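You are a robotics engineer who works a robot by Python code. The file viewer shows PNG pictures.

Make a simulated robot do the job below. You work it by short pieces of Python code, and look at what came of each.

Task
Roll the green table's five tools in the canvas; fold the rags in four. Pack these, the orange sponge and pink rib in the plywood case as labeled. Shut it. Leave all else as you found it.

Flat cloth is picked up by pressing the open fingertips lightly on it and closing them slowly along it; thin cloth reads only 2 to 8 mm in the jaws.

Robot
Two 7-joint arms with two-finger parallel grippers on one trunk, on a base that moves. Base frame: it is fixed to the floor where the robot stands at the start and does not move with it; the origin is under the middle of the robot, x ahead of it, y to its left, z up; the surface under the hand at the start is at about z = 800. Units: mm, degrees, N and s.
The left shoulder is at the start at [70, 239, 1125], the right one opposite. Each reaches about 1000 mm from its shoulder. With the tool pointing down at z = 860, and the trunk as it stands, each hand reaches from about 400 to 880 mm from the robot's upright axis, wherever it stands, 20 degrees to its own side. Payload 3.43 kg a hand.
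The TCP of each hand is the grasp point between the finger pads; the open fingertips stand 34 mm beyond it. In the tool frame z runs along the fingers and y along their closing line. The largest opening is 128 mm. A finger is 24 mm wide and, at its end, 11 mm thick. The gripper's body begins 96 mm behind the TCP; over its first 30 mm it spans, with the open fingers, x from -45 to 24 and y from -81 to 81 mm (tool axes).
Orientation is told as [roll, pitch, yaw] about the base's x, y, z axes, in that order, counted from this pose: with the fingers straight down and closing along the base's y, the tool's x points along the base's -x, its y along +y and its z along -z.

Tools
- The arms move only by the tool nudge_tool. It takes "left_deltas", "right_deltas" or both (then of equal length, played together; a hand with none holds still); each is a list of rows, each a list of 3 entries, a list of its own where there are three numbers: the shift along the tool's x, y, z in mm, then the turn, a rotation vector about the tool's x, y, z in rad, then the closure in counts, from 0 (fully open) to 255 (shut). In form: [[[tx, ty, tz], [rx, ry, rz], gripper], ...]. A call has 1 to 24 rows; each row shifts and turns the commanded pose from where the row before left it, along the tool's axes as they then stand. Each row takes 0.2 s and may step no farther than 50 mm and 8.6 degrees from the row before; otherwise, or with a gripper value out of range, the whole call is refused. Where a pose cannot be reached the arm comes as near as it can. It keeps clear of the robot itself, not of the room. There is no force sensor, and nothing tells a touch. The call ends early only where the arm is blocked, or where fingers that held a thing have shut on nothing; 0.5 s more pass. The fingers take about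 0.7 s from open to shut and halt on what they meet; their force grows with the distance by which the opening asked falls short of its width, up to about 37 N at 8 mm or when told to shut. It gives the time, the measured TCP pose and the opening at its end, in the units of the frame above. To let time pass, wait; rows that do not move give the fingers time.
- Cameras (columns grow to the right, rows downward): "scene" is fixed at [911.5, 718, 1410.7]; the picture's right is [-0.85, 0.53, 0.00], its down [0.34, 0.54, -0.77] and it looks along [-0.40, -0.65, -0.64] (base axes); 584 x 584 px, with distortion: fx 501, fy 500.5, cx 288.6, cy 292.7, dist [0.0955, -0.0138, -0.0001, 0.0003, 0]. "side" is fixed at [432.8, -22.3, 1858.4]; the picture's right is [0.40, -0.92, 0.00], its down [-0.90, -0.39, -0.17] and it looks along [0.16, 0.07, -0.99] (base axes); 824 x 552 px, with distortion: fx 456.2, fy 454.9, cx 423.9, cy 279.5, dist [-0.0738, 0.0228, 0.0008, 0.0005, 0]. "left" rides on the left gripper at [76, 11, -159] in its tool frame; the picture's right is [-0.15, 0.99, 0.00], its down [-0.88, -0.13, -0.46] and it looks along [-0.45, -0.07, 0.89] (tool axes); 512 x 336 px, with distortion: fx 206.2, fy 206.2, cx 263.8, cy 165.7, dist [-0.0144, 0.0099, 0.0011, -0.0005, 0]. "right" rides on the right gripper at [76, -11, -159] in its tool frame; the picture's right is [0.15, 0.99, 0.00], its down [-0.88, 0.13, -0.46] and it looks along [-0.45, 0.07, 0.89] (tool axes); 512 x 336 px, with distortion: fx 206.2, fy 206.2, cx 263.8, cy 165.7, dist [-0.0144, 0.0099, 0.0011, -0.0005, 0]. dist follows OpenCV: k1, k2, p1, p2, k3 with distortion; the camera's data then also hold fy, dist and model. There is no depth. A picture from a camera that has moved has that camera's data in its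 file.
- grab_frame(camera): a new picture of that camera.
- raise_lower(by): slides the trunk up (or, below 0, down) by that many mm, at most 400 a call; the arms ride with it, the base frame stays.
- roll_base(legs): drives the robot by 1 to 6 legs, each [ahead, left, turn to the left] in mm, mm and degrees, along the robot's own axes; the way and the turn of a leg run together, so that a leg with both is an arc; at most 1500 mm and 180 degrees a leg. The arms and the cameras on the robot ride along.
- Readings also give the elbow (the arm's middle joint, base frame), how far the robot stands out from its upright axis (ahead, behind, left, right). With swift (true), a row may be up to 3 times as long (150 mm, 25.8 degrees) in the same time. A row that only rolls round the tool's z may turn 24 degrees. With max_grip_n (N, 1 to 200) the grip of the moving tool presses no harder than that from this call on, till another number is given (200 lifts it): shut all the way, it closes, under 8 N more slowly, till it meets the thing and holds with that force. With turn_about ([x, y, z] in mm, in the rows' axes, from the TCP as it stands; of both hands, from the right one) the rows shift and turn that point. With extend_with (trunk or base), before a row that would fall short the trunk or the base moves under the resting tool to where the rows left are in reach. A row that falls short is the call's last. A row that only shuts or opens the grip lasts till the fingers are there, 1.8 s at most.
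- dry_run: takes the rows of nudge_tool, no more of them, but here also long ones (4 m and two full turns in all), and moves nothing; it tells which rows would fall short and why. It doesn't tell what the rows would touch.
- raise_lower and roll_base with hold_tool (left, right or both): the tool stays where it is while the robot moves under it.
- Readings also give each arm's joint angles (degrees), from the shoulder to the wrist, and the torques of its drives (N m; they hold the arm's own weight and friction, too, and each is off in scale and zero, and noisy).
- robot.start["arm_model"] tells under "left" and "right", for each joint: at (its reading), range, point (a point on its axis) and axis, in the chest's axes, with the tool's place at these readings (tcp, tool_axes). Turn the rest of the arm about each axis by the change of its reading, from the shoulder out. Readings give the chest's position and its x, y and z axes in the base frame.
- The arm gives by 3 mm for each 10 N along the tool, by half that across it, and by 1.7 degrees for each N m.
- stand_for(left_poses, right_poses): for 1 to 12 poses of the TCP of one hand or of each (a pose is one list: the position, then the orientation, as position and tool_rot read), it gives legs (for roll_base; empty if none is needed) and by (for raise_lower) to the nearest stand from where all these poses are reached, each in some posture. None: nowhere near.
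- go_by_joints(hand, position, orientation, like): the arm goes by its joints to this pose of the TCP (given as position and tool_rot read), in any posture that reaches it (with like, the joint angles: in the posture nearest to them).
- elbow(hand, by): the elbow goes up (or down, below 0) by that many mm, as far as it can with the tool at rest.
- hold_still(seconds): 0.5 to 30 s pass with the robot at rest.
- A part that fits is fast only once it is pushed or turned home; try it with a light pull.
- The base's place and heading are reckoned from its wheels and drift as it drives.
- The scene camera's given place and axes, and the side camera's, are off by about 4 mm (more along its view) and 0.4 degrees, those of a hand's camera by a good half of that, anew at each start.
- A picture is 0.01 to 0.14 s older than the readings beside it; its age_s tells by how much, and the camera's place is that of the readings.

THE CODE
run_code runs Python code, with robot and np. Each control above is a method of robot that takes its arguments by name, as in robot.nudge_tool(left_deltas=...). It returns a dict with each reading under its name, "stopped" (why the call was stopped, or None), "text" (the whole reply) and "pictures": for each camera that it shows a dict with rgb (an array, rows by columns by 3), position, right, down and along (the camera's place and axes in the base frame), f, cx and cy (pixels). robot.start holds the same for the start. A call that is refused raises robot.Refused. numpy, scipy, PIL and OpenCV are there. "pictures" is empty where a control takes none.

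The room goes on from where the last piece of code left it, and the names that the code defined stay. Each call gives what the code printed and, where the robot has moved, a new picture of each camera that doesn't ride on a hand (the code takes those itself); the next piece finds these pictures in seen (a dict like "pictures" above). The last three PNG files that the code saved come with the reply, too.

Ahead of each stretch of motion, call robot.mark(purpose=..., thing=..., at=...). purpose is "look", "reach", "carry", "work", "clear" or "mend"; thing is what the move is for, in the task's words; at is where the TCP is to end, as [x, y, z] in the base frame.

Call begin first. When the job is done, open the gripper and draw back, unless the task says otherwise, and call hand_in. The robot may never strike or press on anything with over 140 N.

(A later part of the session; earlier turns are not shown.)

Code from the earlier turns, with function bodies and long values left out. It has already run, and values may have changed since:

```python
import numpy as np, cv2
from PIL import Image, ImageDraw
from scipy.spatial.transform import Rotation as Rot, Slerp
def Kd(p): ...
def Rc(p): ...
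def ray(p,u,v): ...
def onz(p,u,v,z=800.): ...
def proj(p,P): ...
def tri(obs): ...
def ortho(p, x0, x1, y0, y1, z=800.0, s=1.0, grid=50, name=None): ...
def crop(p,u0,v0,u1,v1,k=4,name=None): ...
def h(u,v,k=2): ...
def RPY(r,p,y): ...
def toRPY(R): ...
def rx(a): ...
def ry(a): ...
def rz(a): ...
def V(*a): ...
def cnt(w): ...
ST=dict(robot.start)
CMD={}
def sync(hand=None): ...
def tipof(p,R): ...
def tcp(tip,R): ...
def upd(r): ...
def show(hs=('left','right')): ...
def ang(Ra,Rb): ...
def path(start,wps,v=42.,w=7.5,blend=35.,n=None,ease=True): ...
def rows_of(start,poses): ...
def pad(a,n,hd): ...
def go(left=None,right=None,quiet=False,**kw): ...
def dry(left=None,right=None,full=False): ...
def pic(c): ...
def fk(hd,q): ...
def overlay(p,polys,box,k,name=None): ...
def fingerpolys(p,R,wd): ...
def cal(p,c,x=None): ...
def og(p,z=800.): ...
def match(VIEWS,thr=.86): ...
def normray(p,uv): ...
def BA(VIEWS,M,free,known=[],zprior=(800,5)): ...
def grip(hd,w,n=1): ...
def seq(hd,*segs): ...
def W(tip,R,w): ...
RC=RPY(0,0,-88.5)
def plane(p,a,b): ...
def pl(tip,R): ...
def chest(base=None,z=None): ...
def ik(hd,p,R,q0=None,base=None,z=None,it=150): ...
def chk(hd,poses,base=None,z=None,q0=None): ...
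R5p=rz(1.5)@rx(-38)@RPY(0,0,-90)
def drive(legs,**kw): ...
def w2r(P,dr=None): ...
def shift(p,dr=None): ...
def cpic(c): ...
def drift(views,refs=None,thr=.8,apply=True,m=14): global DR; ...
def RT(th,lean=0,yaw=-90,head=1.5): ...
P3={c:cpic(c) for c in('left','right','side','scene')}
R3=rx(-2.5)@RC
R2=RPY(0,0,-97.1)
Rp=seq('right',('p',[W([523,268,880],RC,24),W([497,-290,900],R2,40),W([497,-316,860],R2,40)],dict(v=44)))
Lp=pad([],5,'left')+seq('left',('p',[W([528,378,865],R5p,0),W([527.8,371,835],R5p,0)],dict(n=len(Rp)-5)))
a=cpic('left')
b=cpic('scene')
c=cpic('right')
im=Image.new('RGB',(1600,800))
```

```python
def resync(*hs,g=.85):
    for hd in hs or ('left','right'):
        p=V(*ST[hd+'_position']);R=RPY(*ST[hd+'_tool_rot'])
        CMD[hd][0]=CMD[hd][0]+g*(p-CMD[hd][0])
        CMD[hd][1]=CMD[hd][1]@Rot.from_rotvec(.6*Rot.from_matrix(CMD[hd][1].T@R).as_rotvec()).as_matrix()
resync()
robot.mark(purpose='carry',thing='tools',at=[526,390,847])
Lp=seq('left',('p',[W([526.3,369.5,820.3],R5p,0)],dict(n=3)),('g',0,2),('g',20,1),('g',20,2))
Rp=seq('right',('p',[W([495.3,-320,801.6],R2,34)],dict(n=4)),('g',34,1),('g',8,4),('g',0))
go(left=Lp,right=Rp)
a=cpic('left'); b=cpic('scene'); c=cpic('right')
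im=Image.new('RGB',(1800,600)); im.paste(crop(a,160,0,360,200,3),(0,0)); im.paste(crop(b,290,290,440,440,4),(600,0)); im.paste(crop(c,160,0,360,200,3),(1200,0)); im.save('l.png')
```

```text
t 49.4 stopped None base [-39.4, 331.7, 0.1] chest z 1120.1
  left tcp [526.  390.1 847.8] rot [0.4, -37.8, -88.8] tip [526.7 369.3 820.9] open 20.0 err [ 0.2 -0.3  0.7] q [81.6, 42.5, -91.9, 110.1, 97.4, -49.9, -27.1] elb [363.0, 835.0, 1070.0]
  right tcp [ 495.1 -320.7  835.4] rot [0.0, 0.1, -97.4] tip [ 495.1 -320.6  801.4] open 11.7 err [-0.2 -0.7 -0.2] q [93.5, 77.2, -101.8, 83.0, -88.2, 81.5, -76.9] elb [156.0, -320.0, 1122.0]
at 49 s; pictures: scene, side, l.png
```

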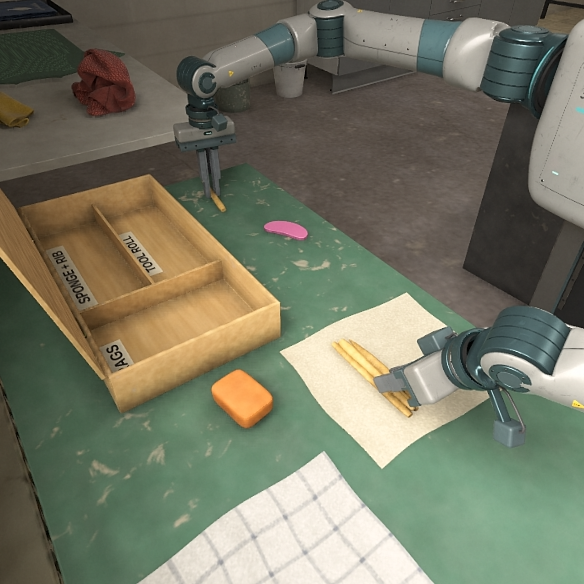

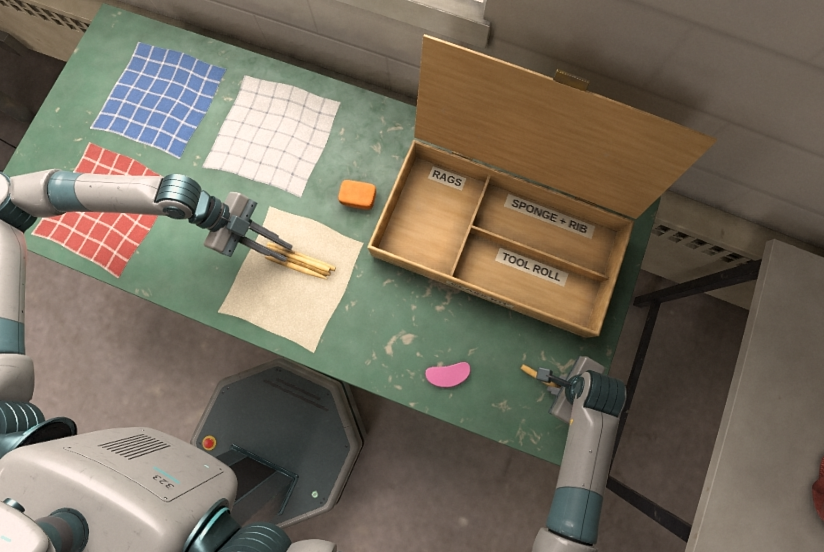

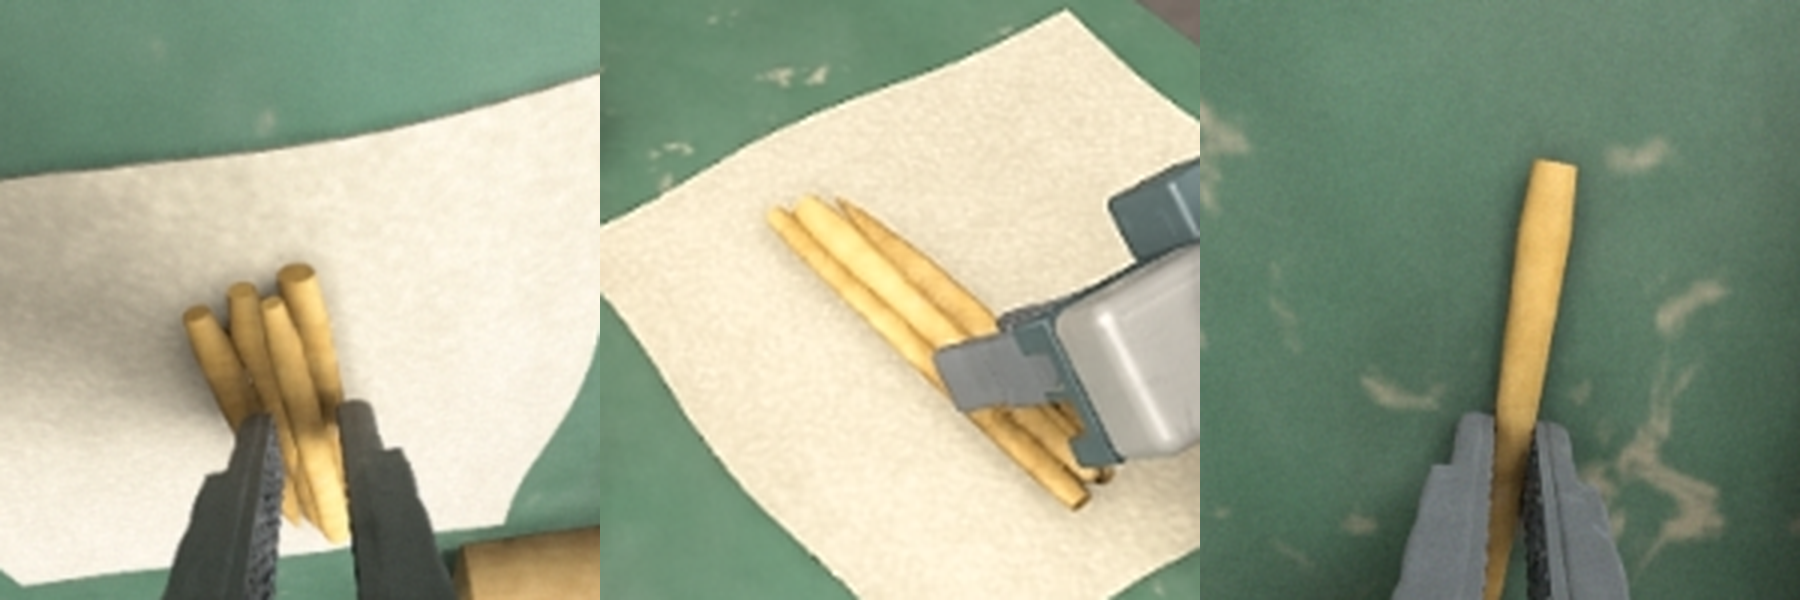

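```python
robot.mark(purpose='carry',thing='tools',at=[513,337,855])
Rp=seq('right',('p',[W([495,-315,862],R2,0),W([513,325,868],RC,0),W([513.3,337,840],RC,0),W([513.3,337,821],RC,0)],dict(v=44)))
Lp=seq('left',('p',[W([526,400,862],R5p,22),W([600,505,880],RT(0,-8),40)],dict(n=12)))
dry(left=Lp,right=Rp); go(left=Lp,right=Rp)
a=cpic('left'); b=cpic('scene'); c=cpic('right')
im=Image.new('RGB',(1800,600)); im.paste(crop(a,100,0,300,200,3),(0,0)); im.paste(crop(b,290,290,440,440,4),(600,0)); im.paste(crop(c,160,0,360,200,3),(1200,0)); im.save('l.png')
```

```text
every row is in reach
t 54.8 stopped None base [-39.4, 331.7, 0.1] chest z 1119.0
  left tcp [599.8 508.9 913.9] rot [0.2, -7.9, -88.8] tip [600.  504.2 880.2] open 38.9 err [-0.1 -0.8  0.2] q [98.0, 37.8, -97.3, 95.8, 99.8, -80.1, -31.9] elb [384.0, 806.0, 1165.0]
  right tcp [516.1 338.4 855.8] rot [-0.1, -0.1, -88.8] tip [516.  338.3 821.8] open 11.7 err [2.8 1.4 0.8] q [94.1, 15.3, -99.2, 100.8, -87.7, 81.3, -6.1] elb [451.0, 9.0, 1145.0]
at 55 s; pictures: scene, side, l.png
```

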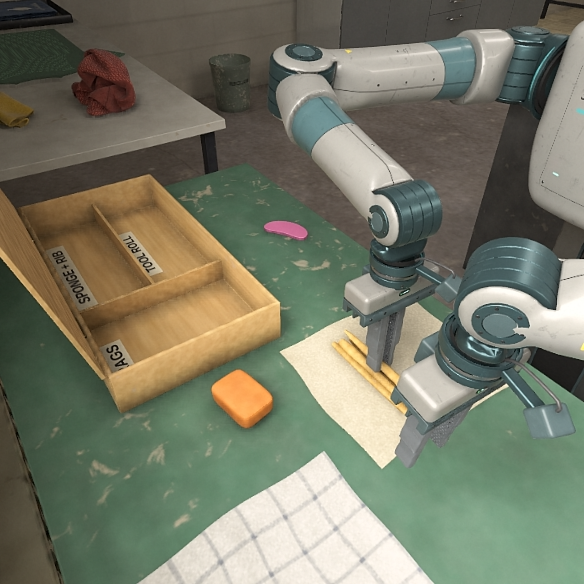

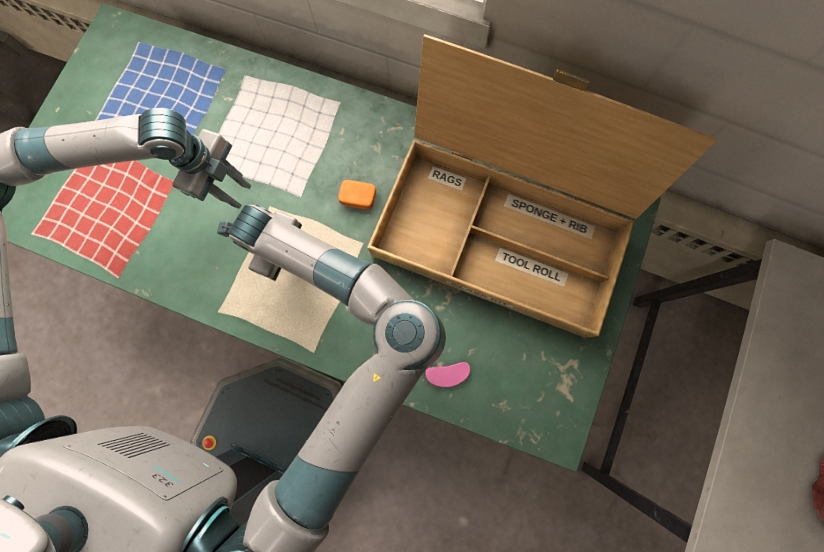

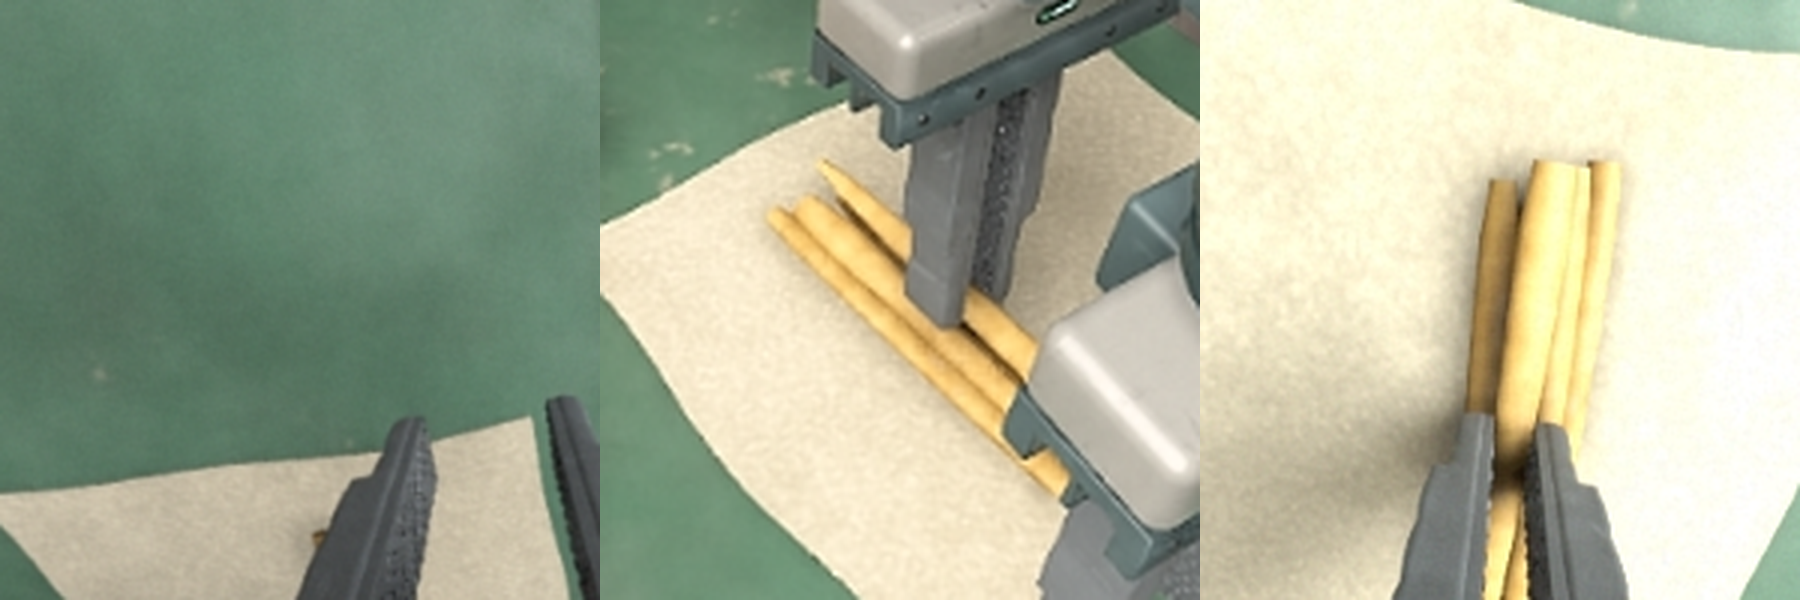

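```python
resync()
go(right=seq('right',('p',[W([513.5,338,819.5],RC,0)],dict(n=2)),('g',0,1),('g',20,1)),quiet=True)
robot.mark(purpose='reach',thing='canvas',at=[602,252,836])
Rp=seq('right',('p',[W([513.5,336,862],RC,22),W([602,252,862],RC,32),W([603,252,825],RC,32)],dict(v=36)))
Lp=pad([],3,'left')+seq('left',('p',[W([600,440,850],RC,32),W([599,422,825],RC,32)],dict(n=len(Rp)-3)))
dry(left=Lp,right=Rp); go(left=Lp,right=Rp)
a=cpic('left'); b=cpic('scene'); c=cpic('right')
crop(a,0,0,512,336,2,'l.png');crop(c,0,0,512,336,2,'r.png')
ortho(a,480,660,330,500,z=802,s=4,grid=10,name='o.png');
```

```text
every row is in reach
t 59.7 stopped None base [-39.4, 331.7, 0.1] chest z 1119.3
  left tcp [598.8 422.  859.5] rot [0.3, -0.1, -88.9] tip [599.  421.9 825.5] open 32.2 err [-0.2  0.   0.5] q [95.6, 24.1, -101.8, 91.9, 94.4, -80.0, -22.0] elb [432.0, 715.0, 1153.0]
  right tcp [602.5 249.8 858.9] rot [0.0, 0.2, -88.7] tip [602.5 249.9 824.9] open 32.9 err [-0.5 -2.2 -0.1] q [93.2, 22.8, -98.3, 90.2, -87.2, 82.7, -24.3] elb [437.0, -46.0, 1138.0]
at 60 s; pictures: scene, side, l.png, r.png, o.png
```

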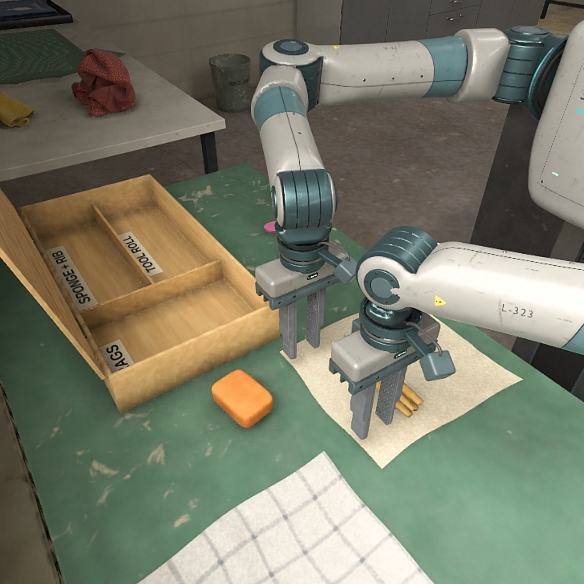

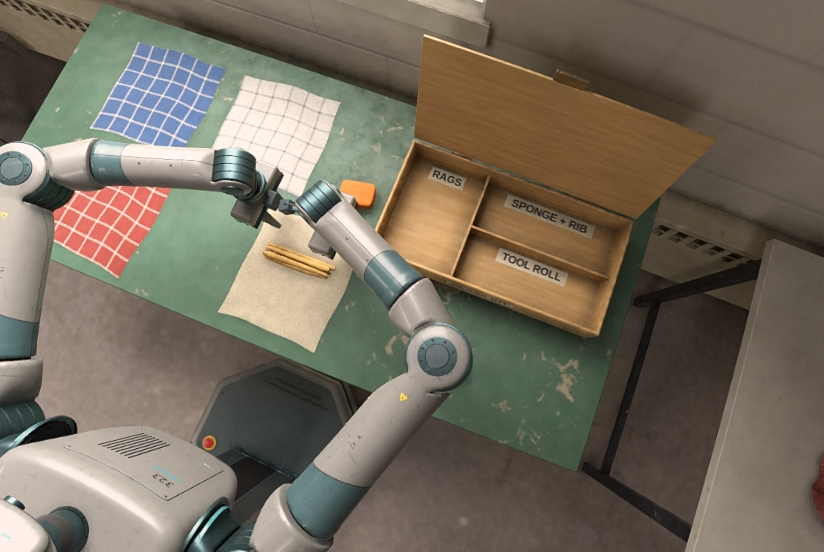

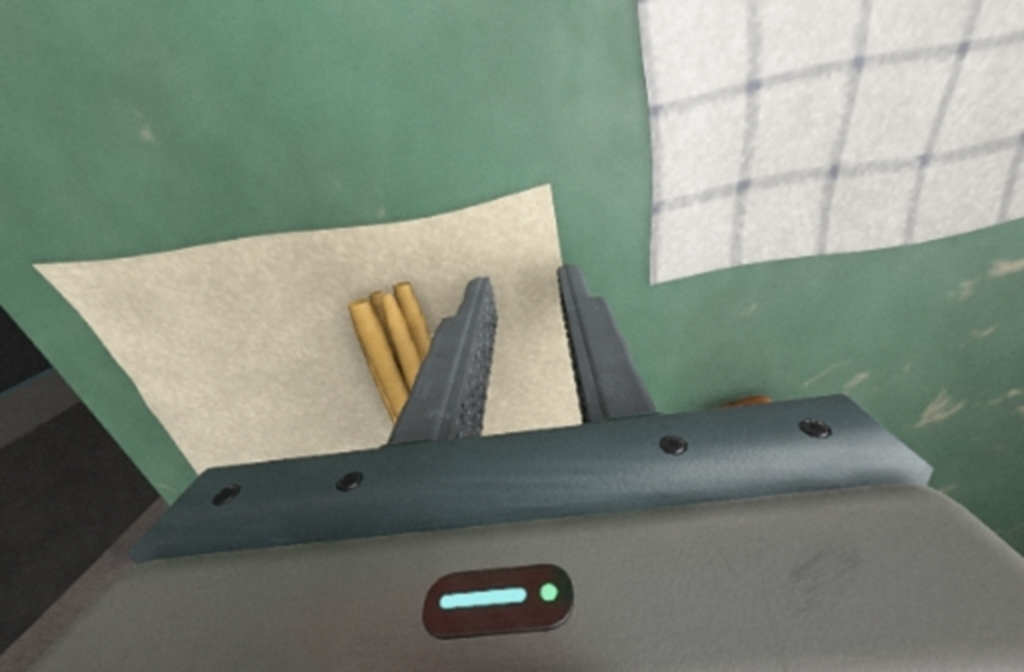

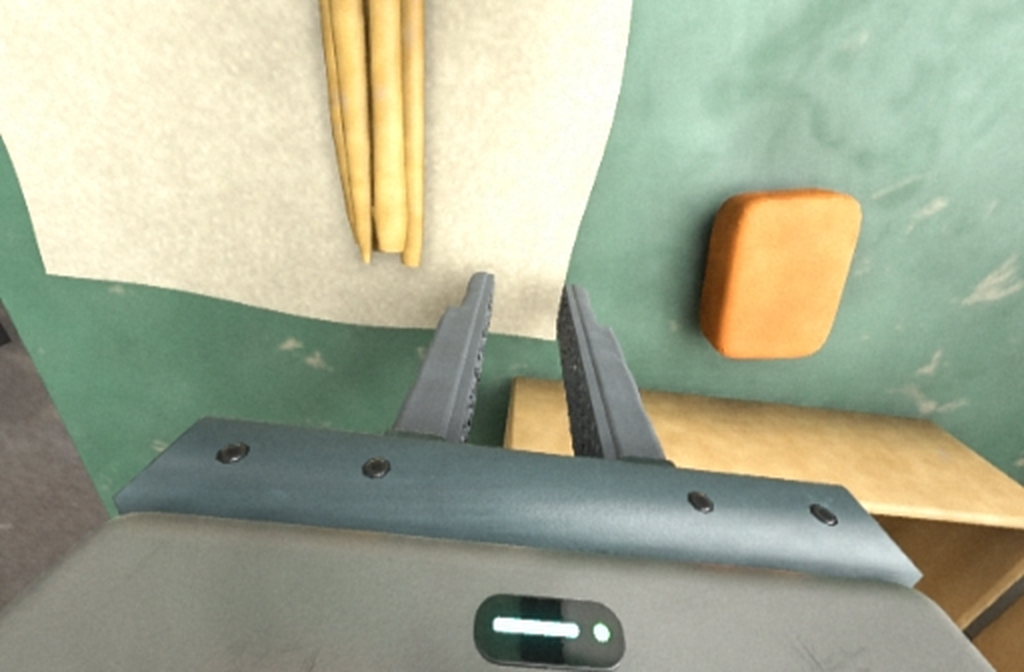

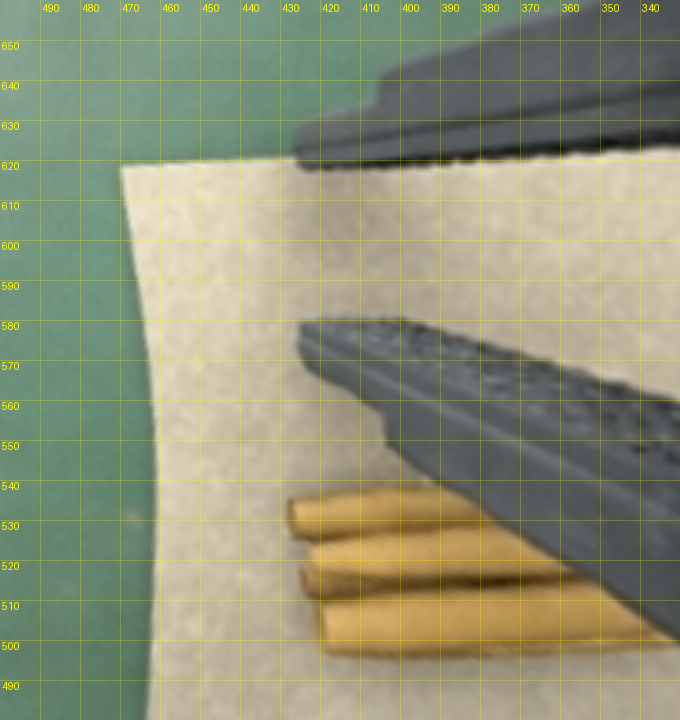

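```python
resync()
def pinch_rows(hd,tip,R,w,d,steps=(26,20,14,7,0),n=3):
    """down to tip, then close while the hand follows so that the finger on side d stays put"""
    tip=np.array(tip,float); o=seq(hd,('p',[W(tip,R,w)],dict(n=n)),('g',w,1))
    for s in steps: o.append(W(tip+np.array(d,float)*(w-max(s,4))/2,R,s))
    return o+[o[-1]]
robot.mark(purpose='reach',thing='canvas',at=[586,422,834.5])
dn=V(-1,0,0)
go(left=pinch_rows('left',[599.5,422,800.2],RC,32,dn),right=pinch_rows('right',[602.5,251,800.2],RC,32,dn),max_grip_n=200)
def trio(name='l.png',box=(270,270,470,470),hb=(160,20,360,220)):
    global a,b,c
    a=cpic('left'); b=cpic('scene'); c=cpic('right')
    im=Image.new('RGB',(1800,600)); im.paste(crop(a,*hb,3).resize((600,600)),(0,0)); im.paste(crop(b,*box,3).resize((600,600)),(600,0)); im.paste(crop(c,*hb,3).resize((600,600)),(1200,0)); im.save(name)
trio()
```

```text
t 61.9 stopped None base [-39.4, 331.7, 0.1] chest z 1119.5
  left tcp [585.8 421.7 835.9] rot [0.0, -0.1, -88.3] tip [585.8 421.6 801.9] open 0.0 err [ 0.3 -0.3  1.7] q [94.1, 24.5, -103.1, 94.1, 92.7, -78.2, -19.4] elb [431.0, 718.0, 1141.0]
  right tcp [589.1 251.3 836. ] rot [0.5, 0.1, -88.4] tip [589.4 251.4 802. ] open 8.8 err [0.6 0.3 1.8] q [92.6, 23.2, -100.9, 93.1, -88.8, 79.7, -21.9] elb [436.0, -49.0, 1132.0]
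at 62 s; pictures: scene, side, l.png
```

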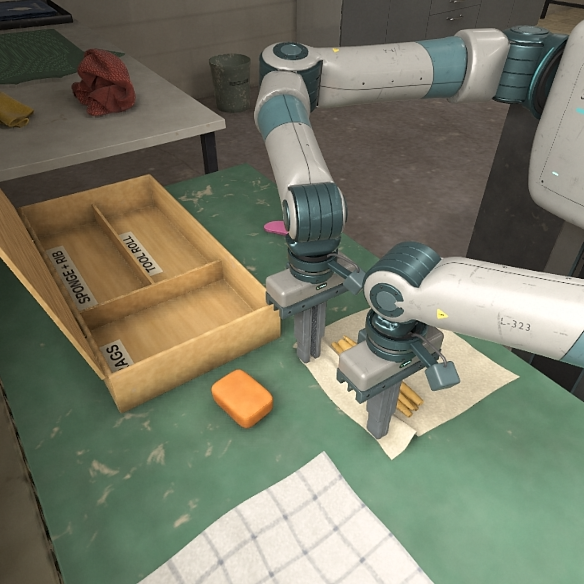

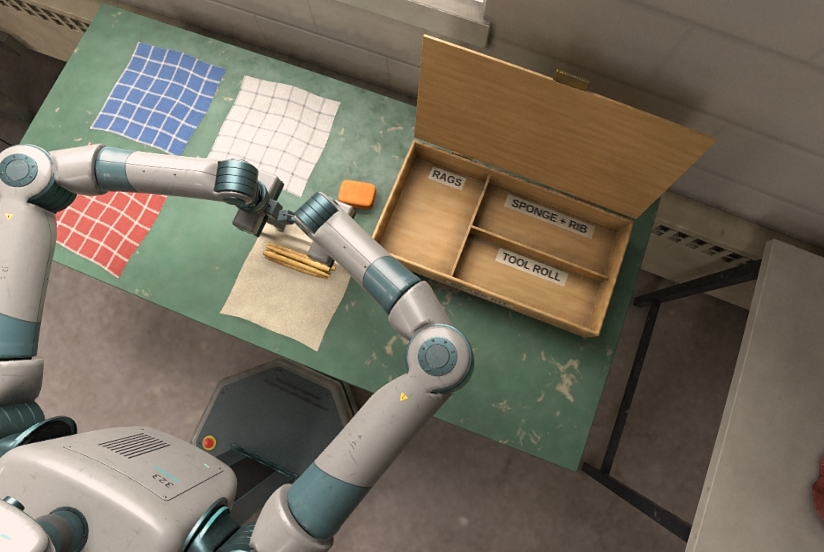

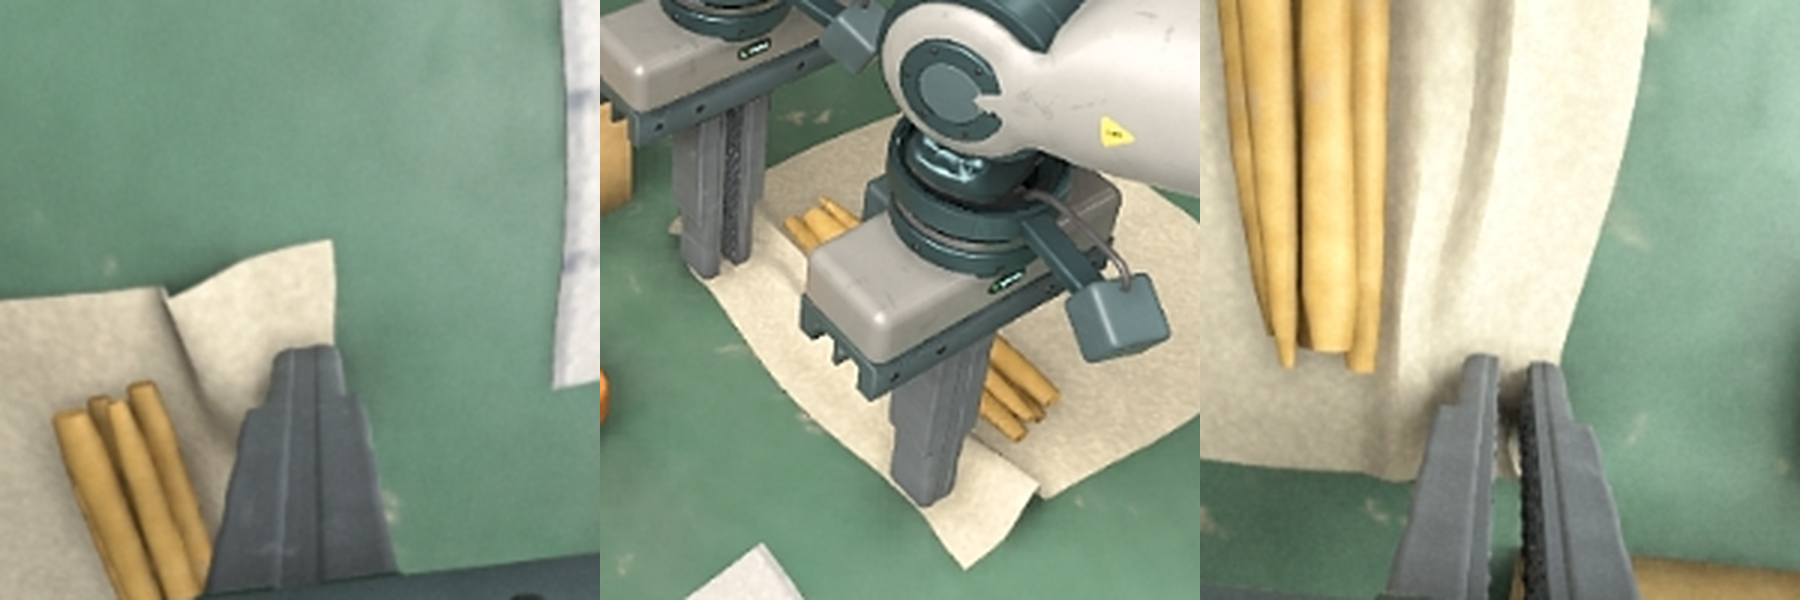

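```python
crop(a,180,80,300,170,9,'l.png');crop(c,200,90,330,200,8,'r.png');crop(b,350,400,440,470,10,'s.png')
print(ST['left_joint torques'],ST['right_joint torques'])
for uv in ((215,116),(217,118.5),(270.5,100),(237,108)):
    print(uv,onz(a,*uv,802).round(1))
print(tri([(a,214.5,115.5),(b,414.7,429.5)]),tri([(a,270,99.7),(b,391.5,459)]))
```

```text
[23.31, 1.43, 10.95, 0.74, 0.02, -0.23, 0.1] [35.77, -1.64, 7.54, -1.25, 0.66, 0.22, 0.12]
(215, 116) [546.  457.3 802. ]
(217, 118.5) [547.3 454.8 802. ]
(270.5, 100) [599.4 465.7 802. ]
(237, 108) [567.8 462.2 802. ]
(array([552.9, 459.8, 823.3]), [3.0, 3.0]) (array([599.1, 465.6, 800.6]), [0.2, 0.2])
at 62 s; pictures: l.png, r.png, s.png
```

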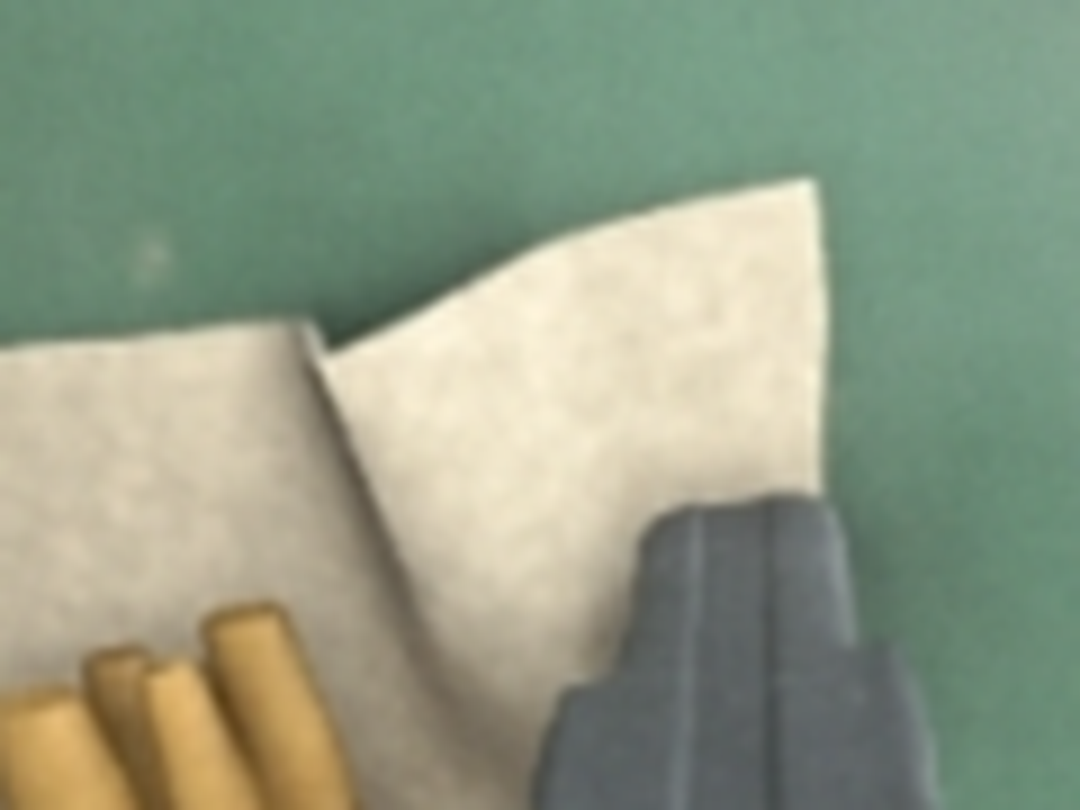

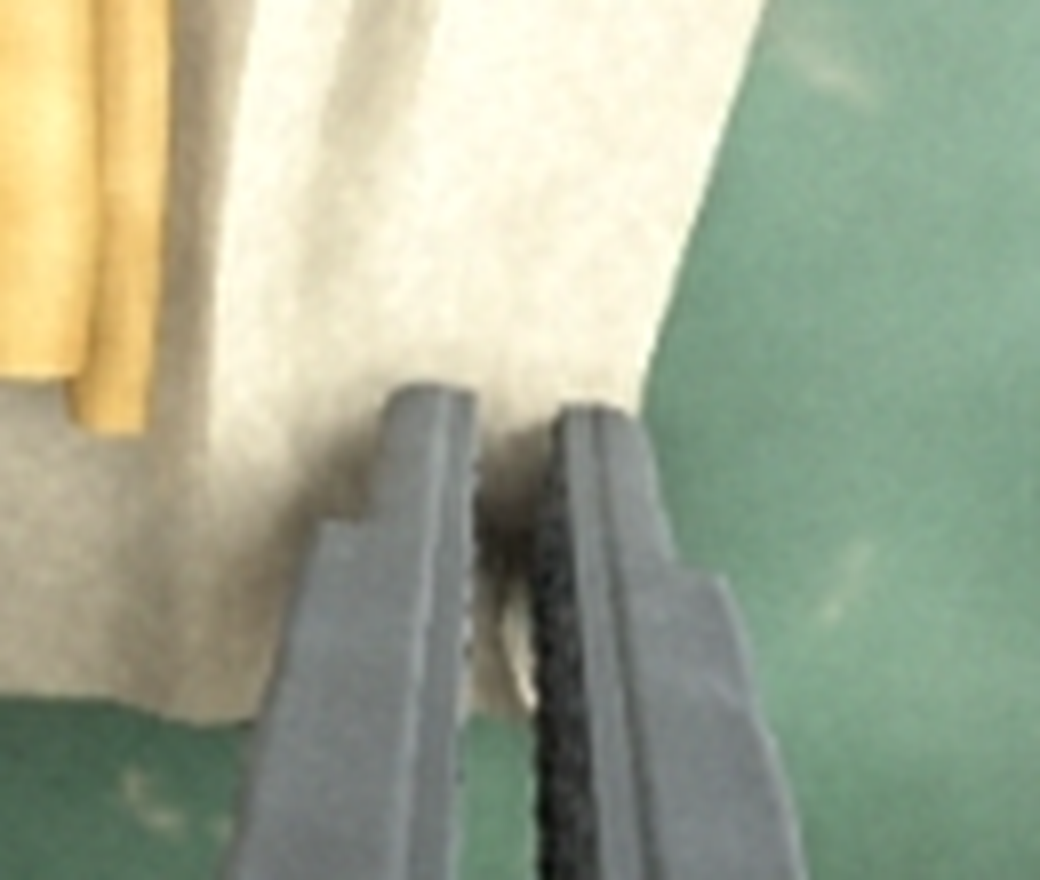

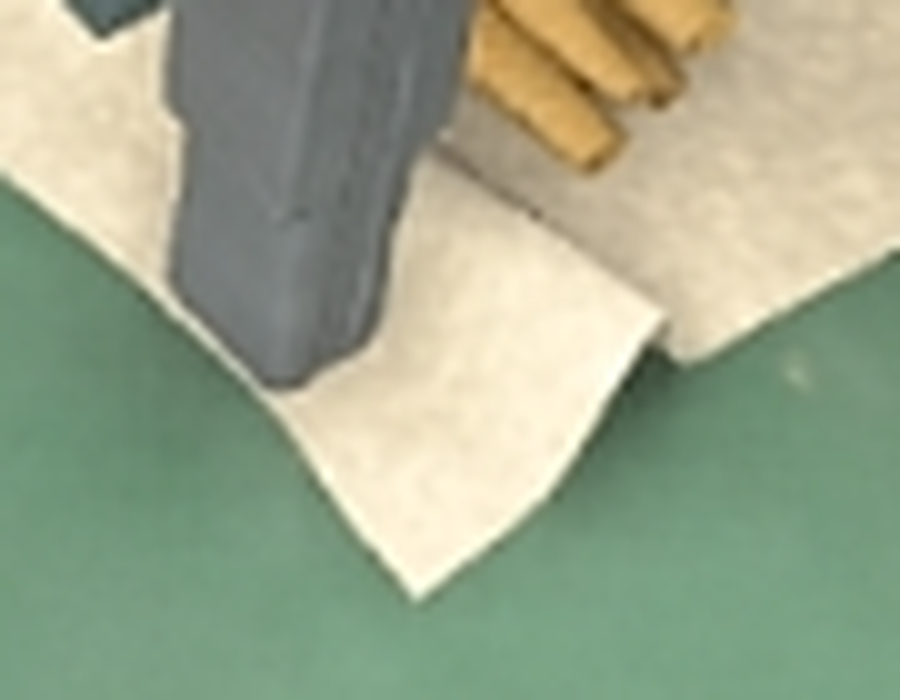

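```python
robot.mark(purpose='mend',thing='canvas',at=[590,422,834])
def back(hd,x,y,xe):
    return seq(hd,('p',[W([x+22,y,800.4],RC,0)],dict(n=4)),('g',0,1),('g',14,1),('p',[W([x+20,y,815],RC,26),W([xe-31,y,815],RC,58)],dict(n=5,blend=5)))
go(left=back('left',585.5,422,621),right=back('right',588.5,251,623.5))
trio(hb=(140,20,380,260))
ortho(a,480,660,330,500,z=801.5,s=4,grid=10,name='o.png');ortho(c,480,660,200,370,z=801.5,s=4,grid=10,name='o2.png');
```

```text
t 64.7 stopped None base [-39.4, 331.7, 0.1] chest z 1119.5
  left tcp [590.  422.5 849.5] rot [-0.1, -0.2, -88.3] tip [589.9 422.4 815.5] open 58.7 err [0.  0.5 0.5] q [94.6, 24.6, -101.7, 93.5, 93.5, -79.7, -20.3] elb [431.0, 719.0, 1145.0]
  right tcp [592.8 251.3 849.2] rot [0.1, 0.2, -88.5] tip [592.9 251.4 815.2] open 58.7 err [0.3 0.3 0.2] q [93.4, 23.1, -99.9, 92.2, -87.5, 81.0, -22.8] elb [436.0, -48.0, 1138.0]
at 65 s; pictures: scene, side, l.png, o.png, o2.png
```

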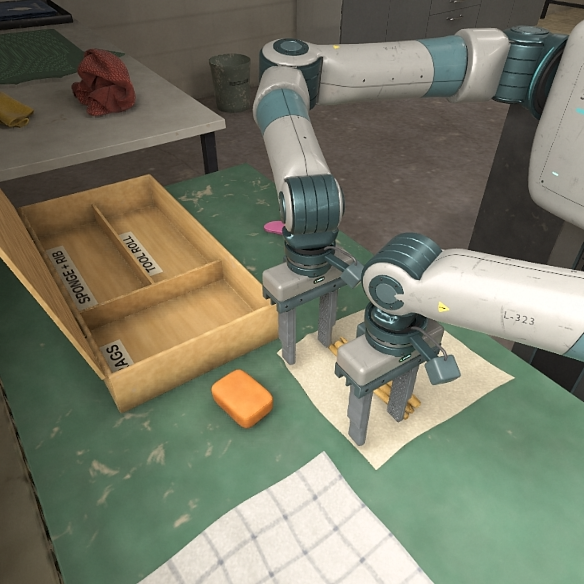

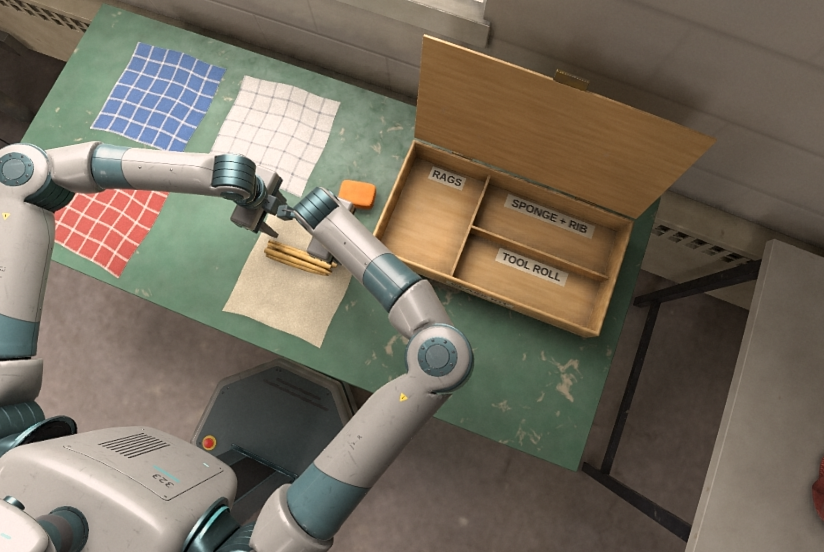

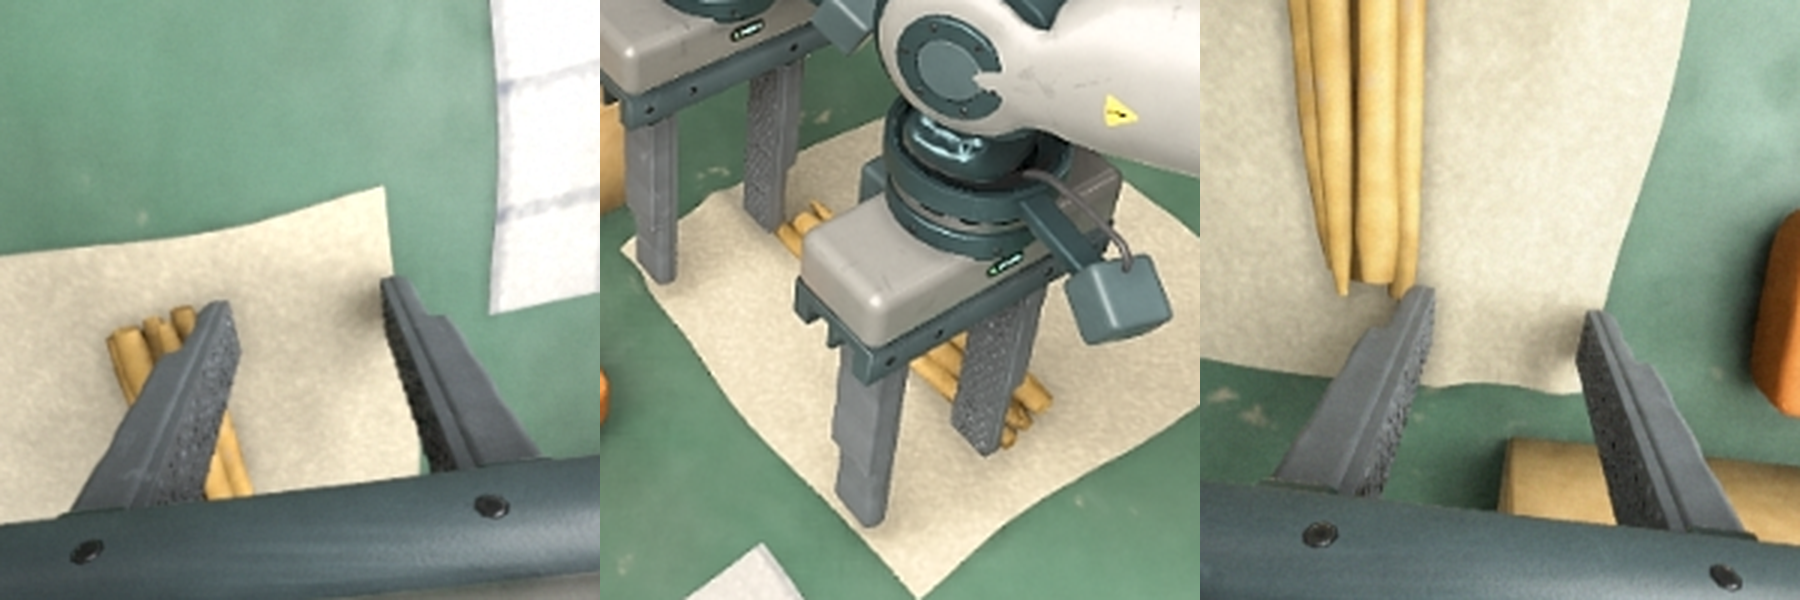

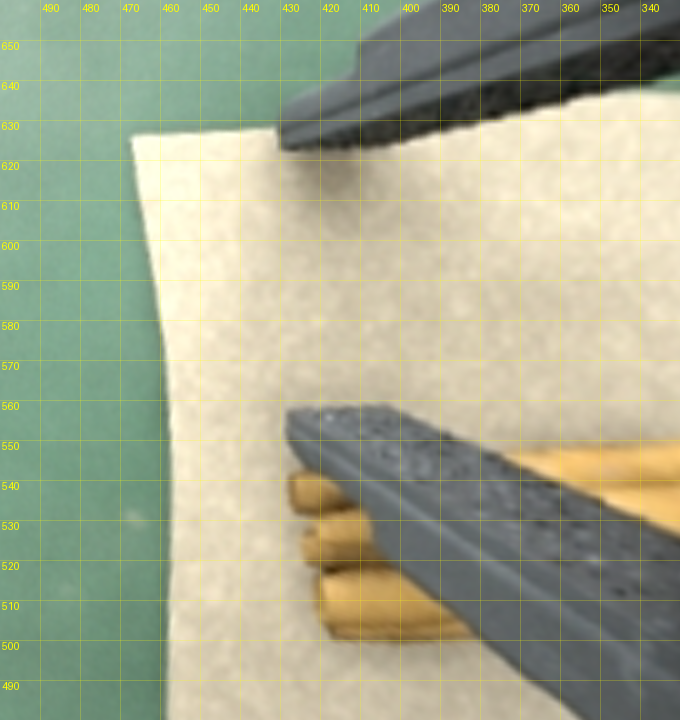

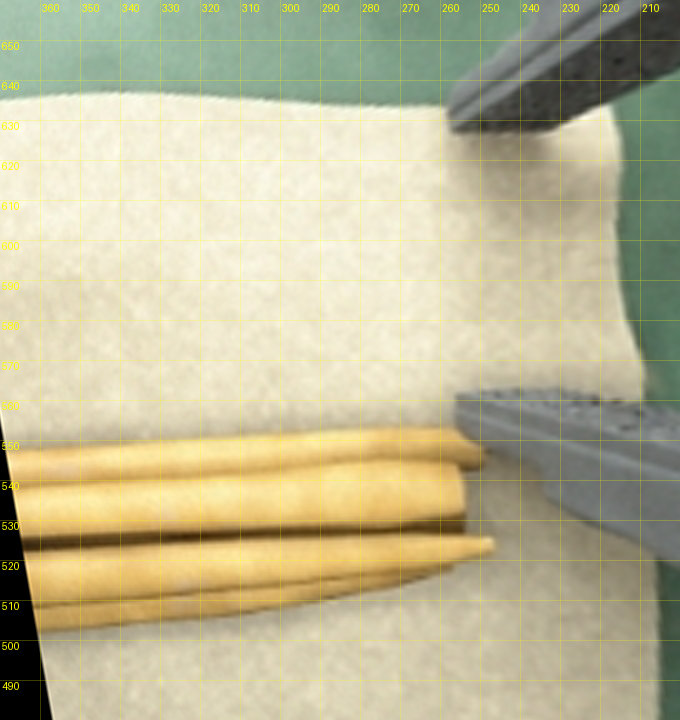

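```python
resync()
robot.mark(purpose='reach',thing='canvas',at=[575,422,833])
st=(52,45,38,31,24,17,10,0)
RC2=RPY(0,0,-88)
go(left=pinch_rows('left',[597.5,422,799.2],RC2,58,dn*.85,st),right=pinch_rows('right',[602.5,251,799.2],RC2,58,dn*.85,st))
trio(hb=(160,20,360,220))
```

```text
t 67.7 stopped None base [-39.4, 331.7, 0.1] chest z 1119.5
  left tcp [575.9 420.3 835.8] rot [0.3, 0.0, -88.1] tip [576.1 420.3 801.8] open 3.2 err [ 1.4 -1.7  2.6] q [94.1, 24.9, -103.0, 96.3, 92.0, -78.2, -17.4] elb [430.0, 721.0, 1141.0]
  right tcp [580.  251.8 836. ] rot [0.1, 0.1, -87.9] tip [580.1 251.9 802. ] open 2.9 err [0.5 0.8 2.8] q [92.3, 23.6, -100.4, 94.6, -88.9, 80.2, -21.3] elb [435.0, -51.0, 1130.0]
at 68 s; pictures: scene, side, l.png
```

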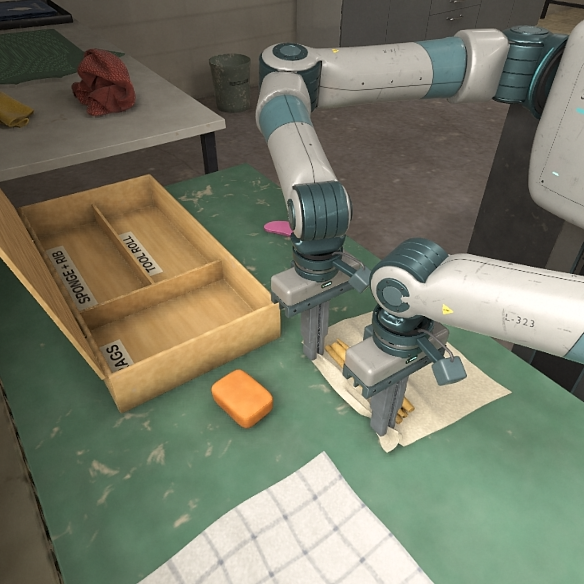

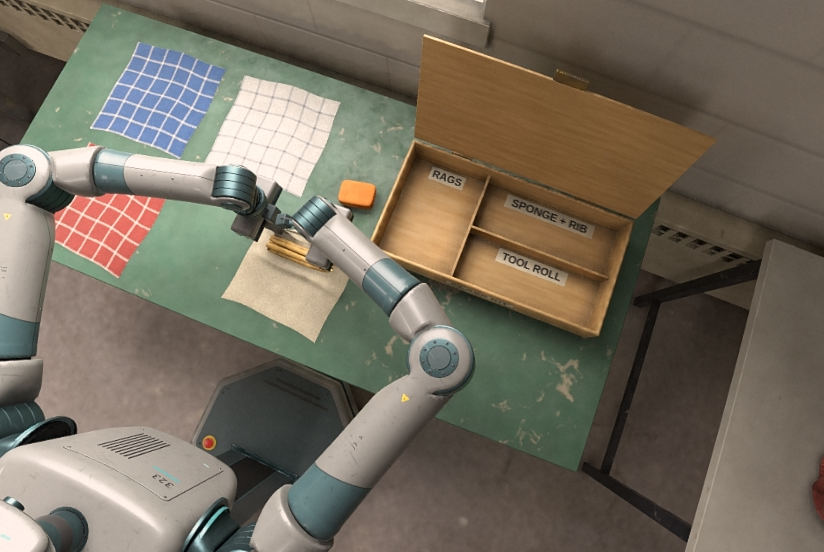

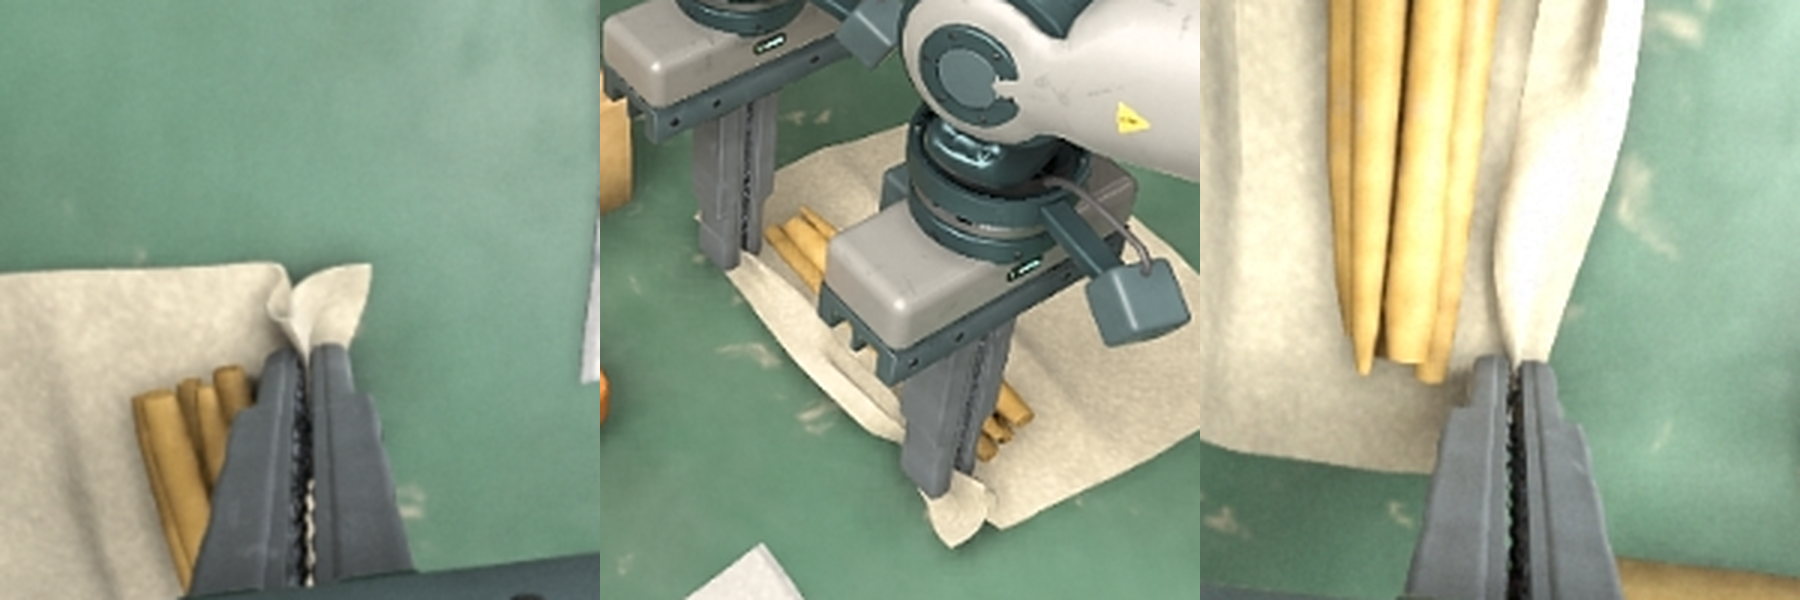

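```python
robot.mark(purpose='work',thing='canvas',at=[490,422,868])
def flap(hd,x,y,k): 
    wp=[W([x,y,825],RT(3,head=2),0),W([x-14,y,843],RT(12,head=2),0),W([x-60,y,845],RT(30,head=2),0)]
    return seq(hd,('p',wp,dict(n=11,blend=12)))
Lp=flap('left',575,421,0);Rp=flap('right',580,252,0)
dry(left=Lp,right=Rp); go(left=Lp,right=Rp)
trio(hb=(140,0,380,240))
```

```text
every row is in reach
t 70.4 stopped None base [-39.4, 331.7, 0.1] chest z 1119.3
  left tcp [498.  420.3 874.8] rot [29.7, -0.1, -88.2] tip [514.8 420.8 845.3] open 3.2 err [-0.  -0.1  0.4] q [99.4, 27.5, -107.9, 131.8, 58.1, -83.7, 20.9] elb [419.0, 740.0, 1174.0]
  right tcp [502.5 251.1 874.4] rot [30.0, -0.1, -87.8] tip [519.5 251.7 845. ] open 2.9 err [-0.5 -0.3 -0. ] q [96.8, 27.6, -105.1, 131.0, -123.1, 84.3, 15.8] elb [422.0, -80.0, 1158.0]
at 70 s; pictures: scene, side, l.png
```

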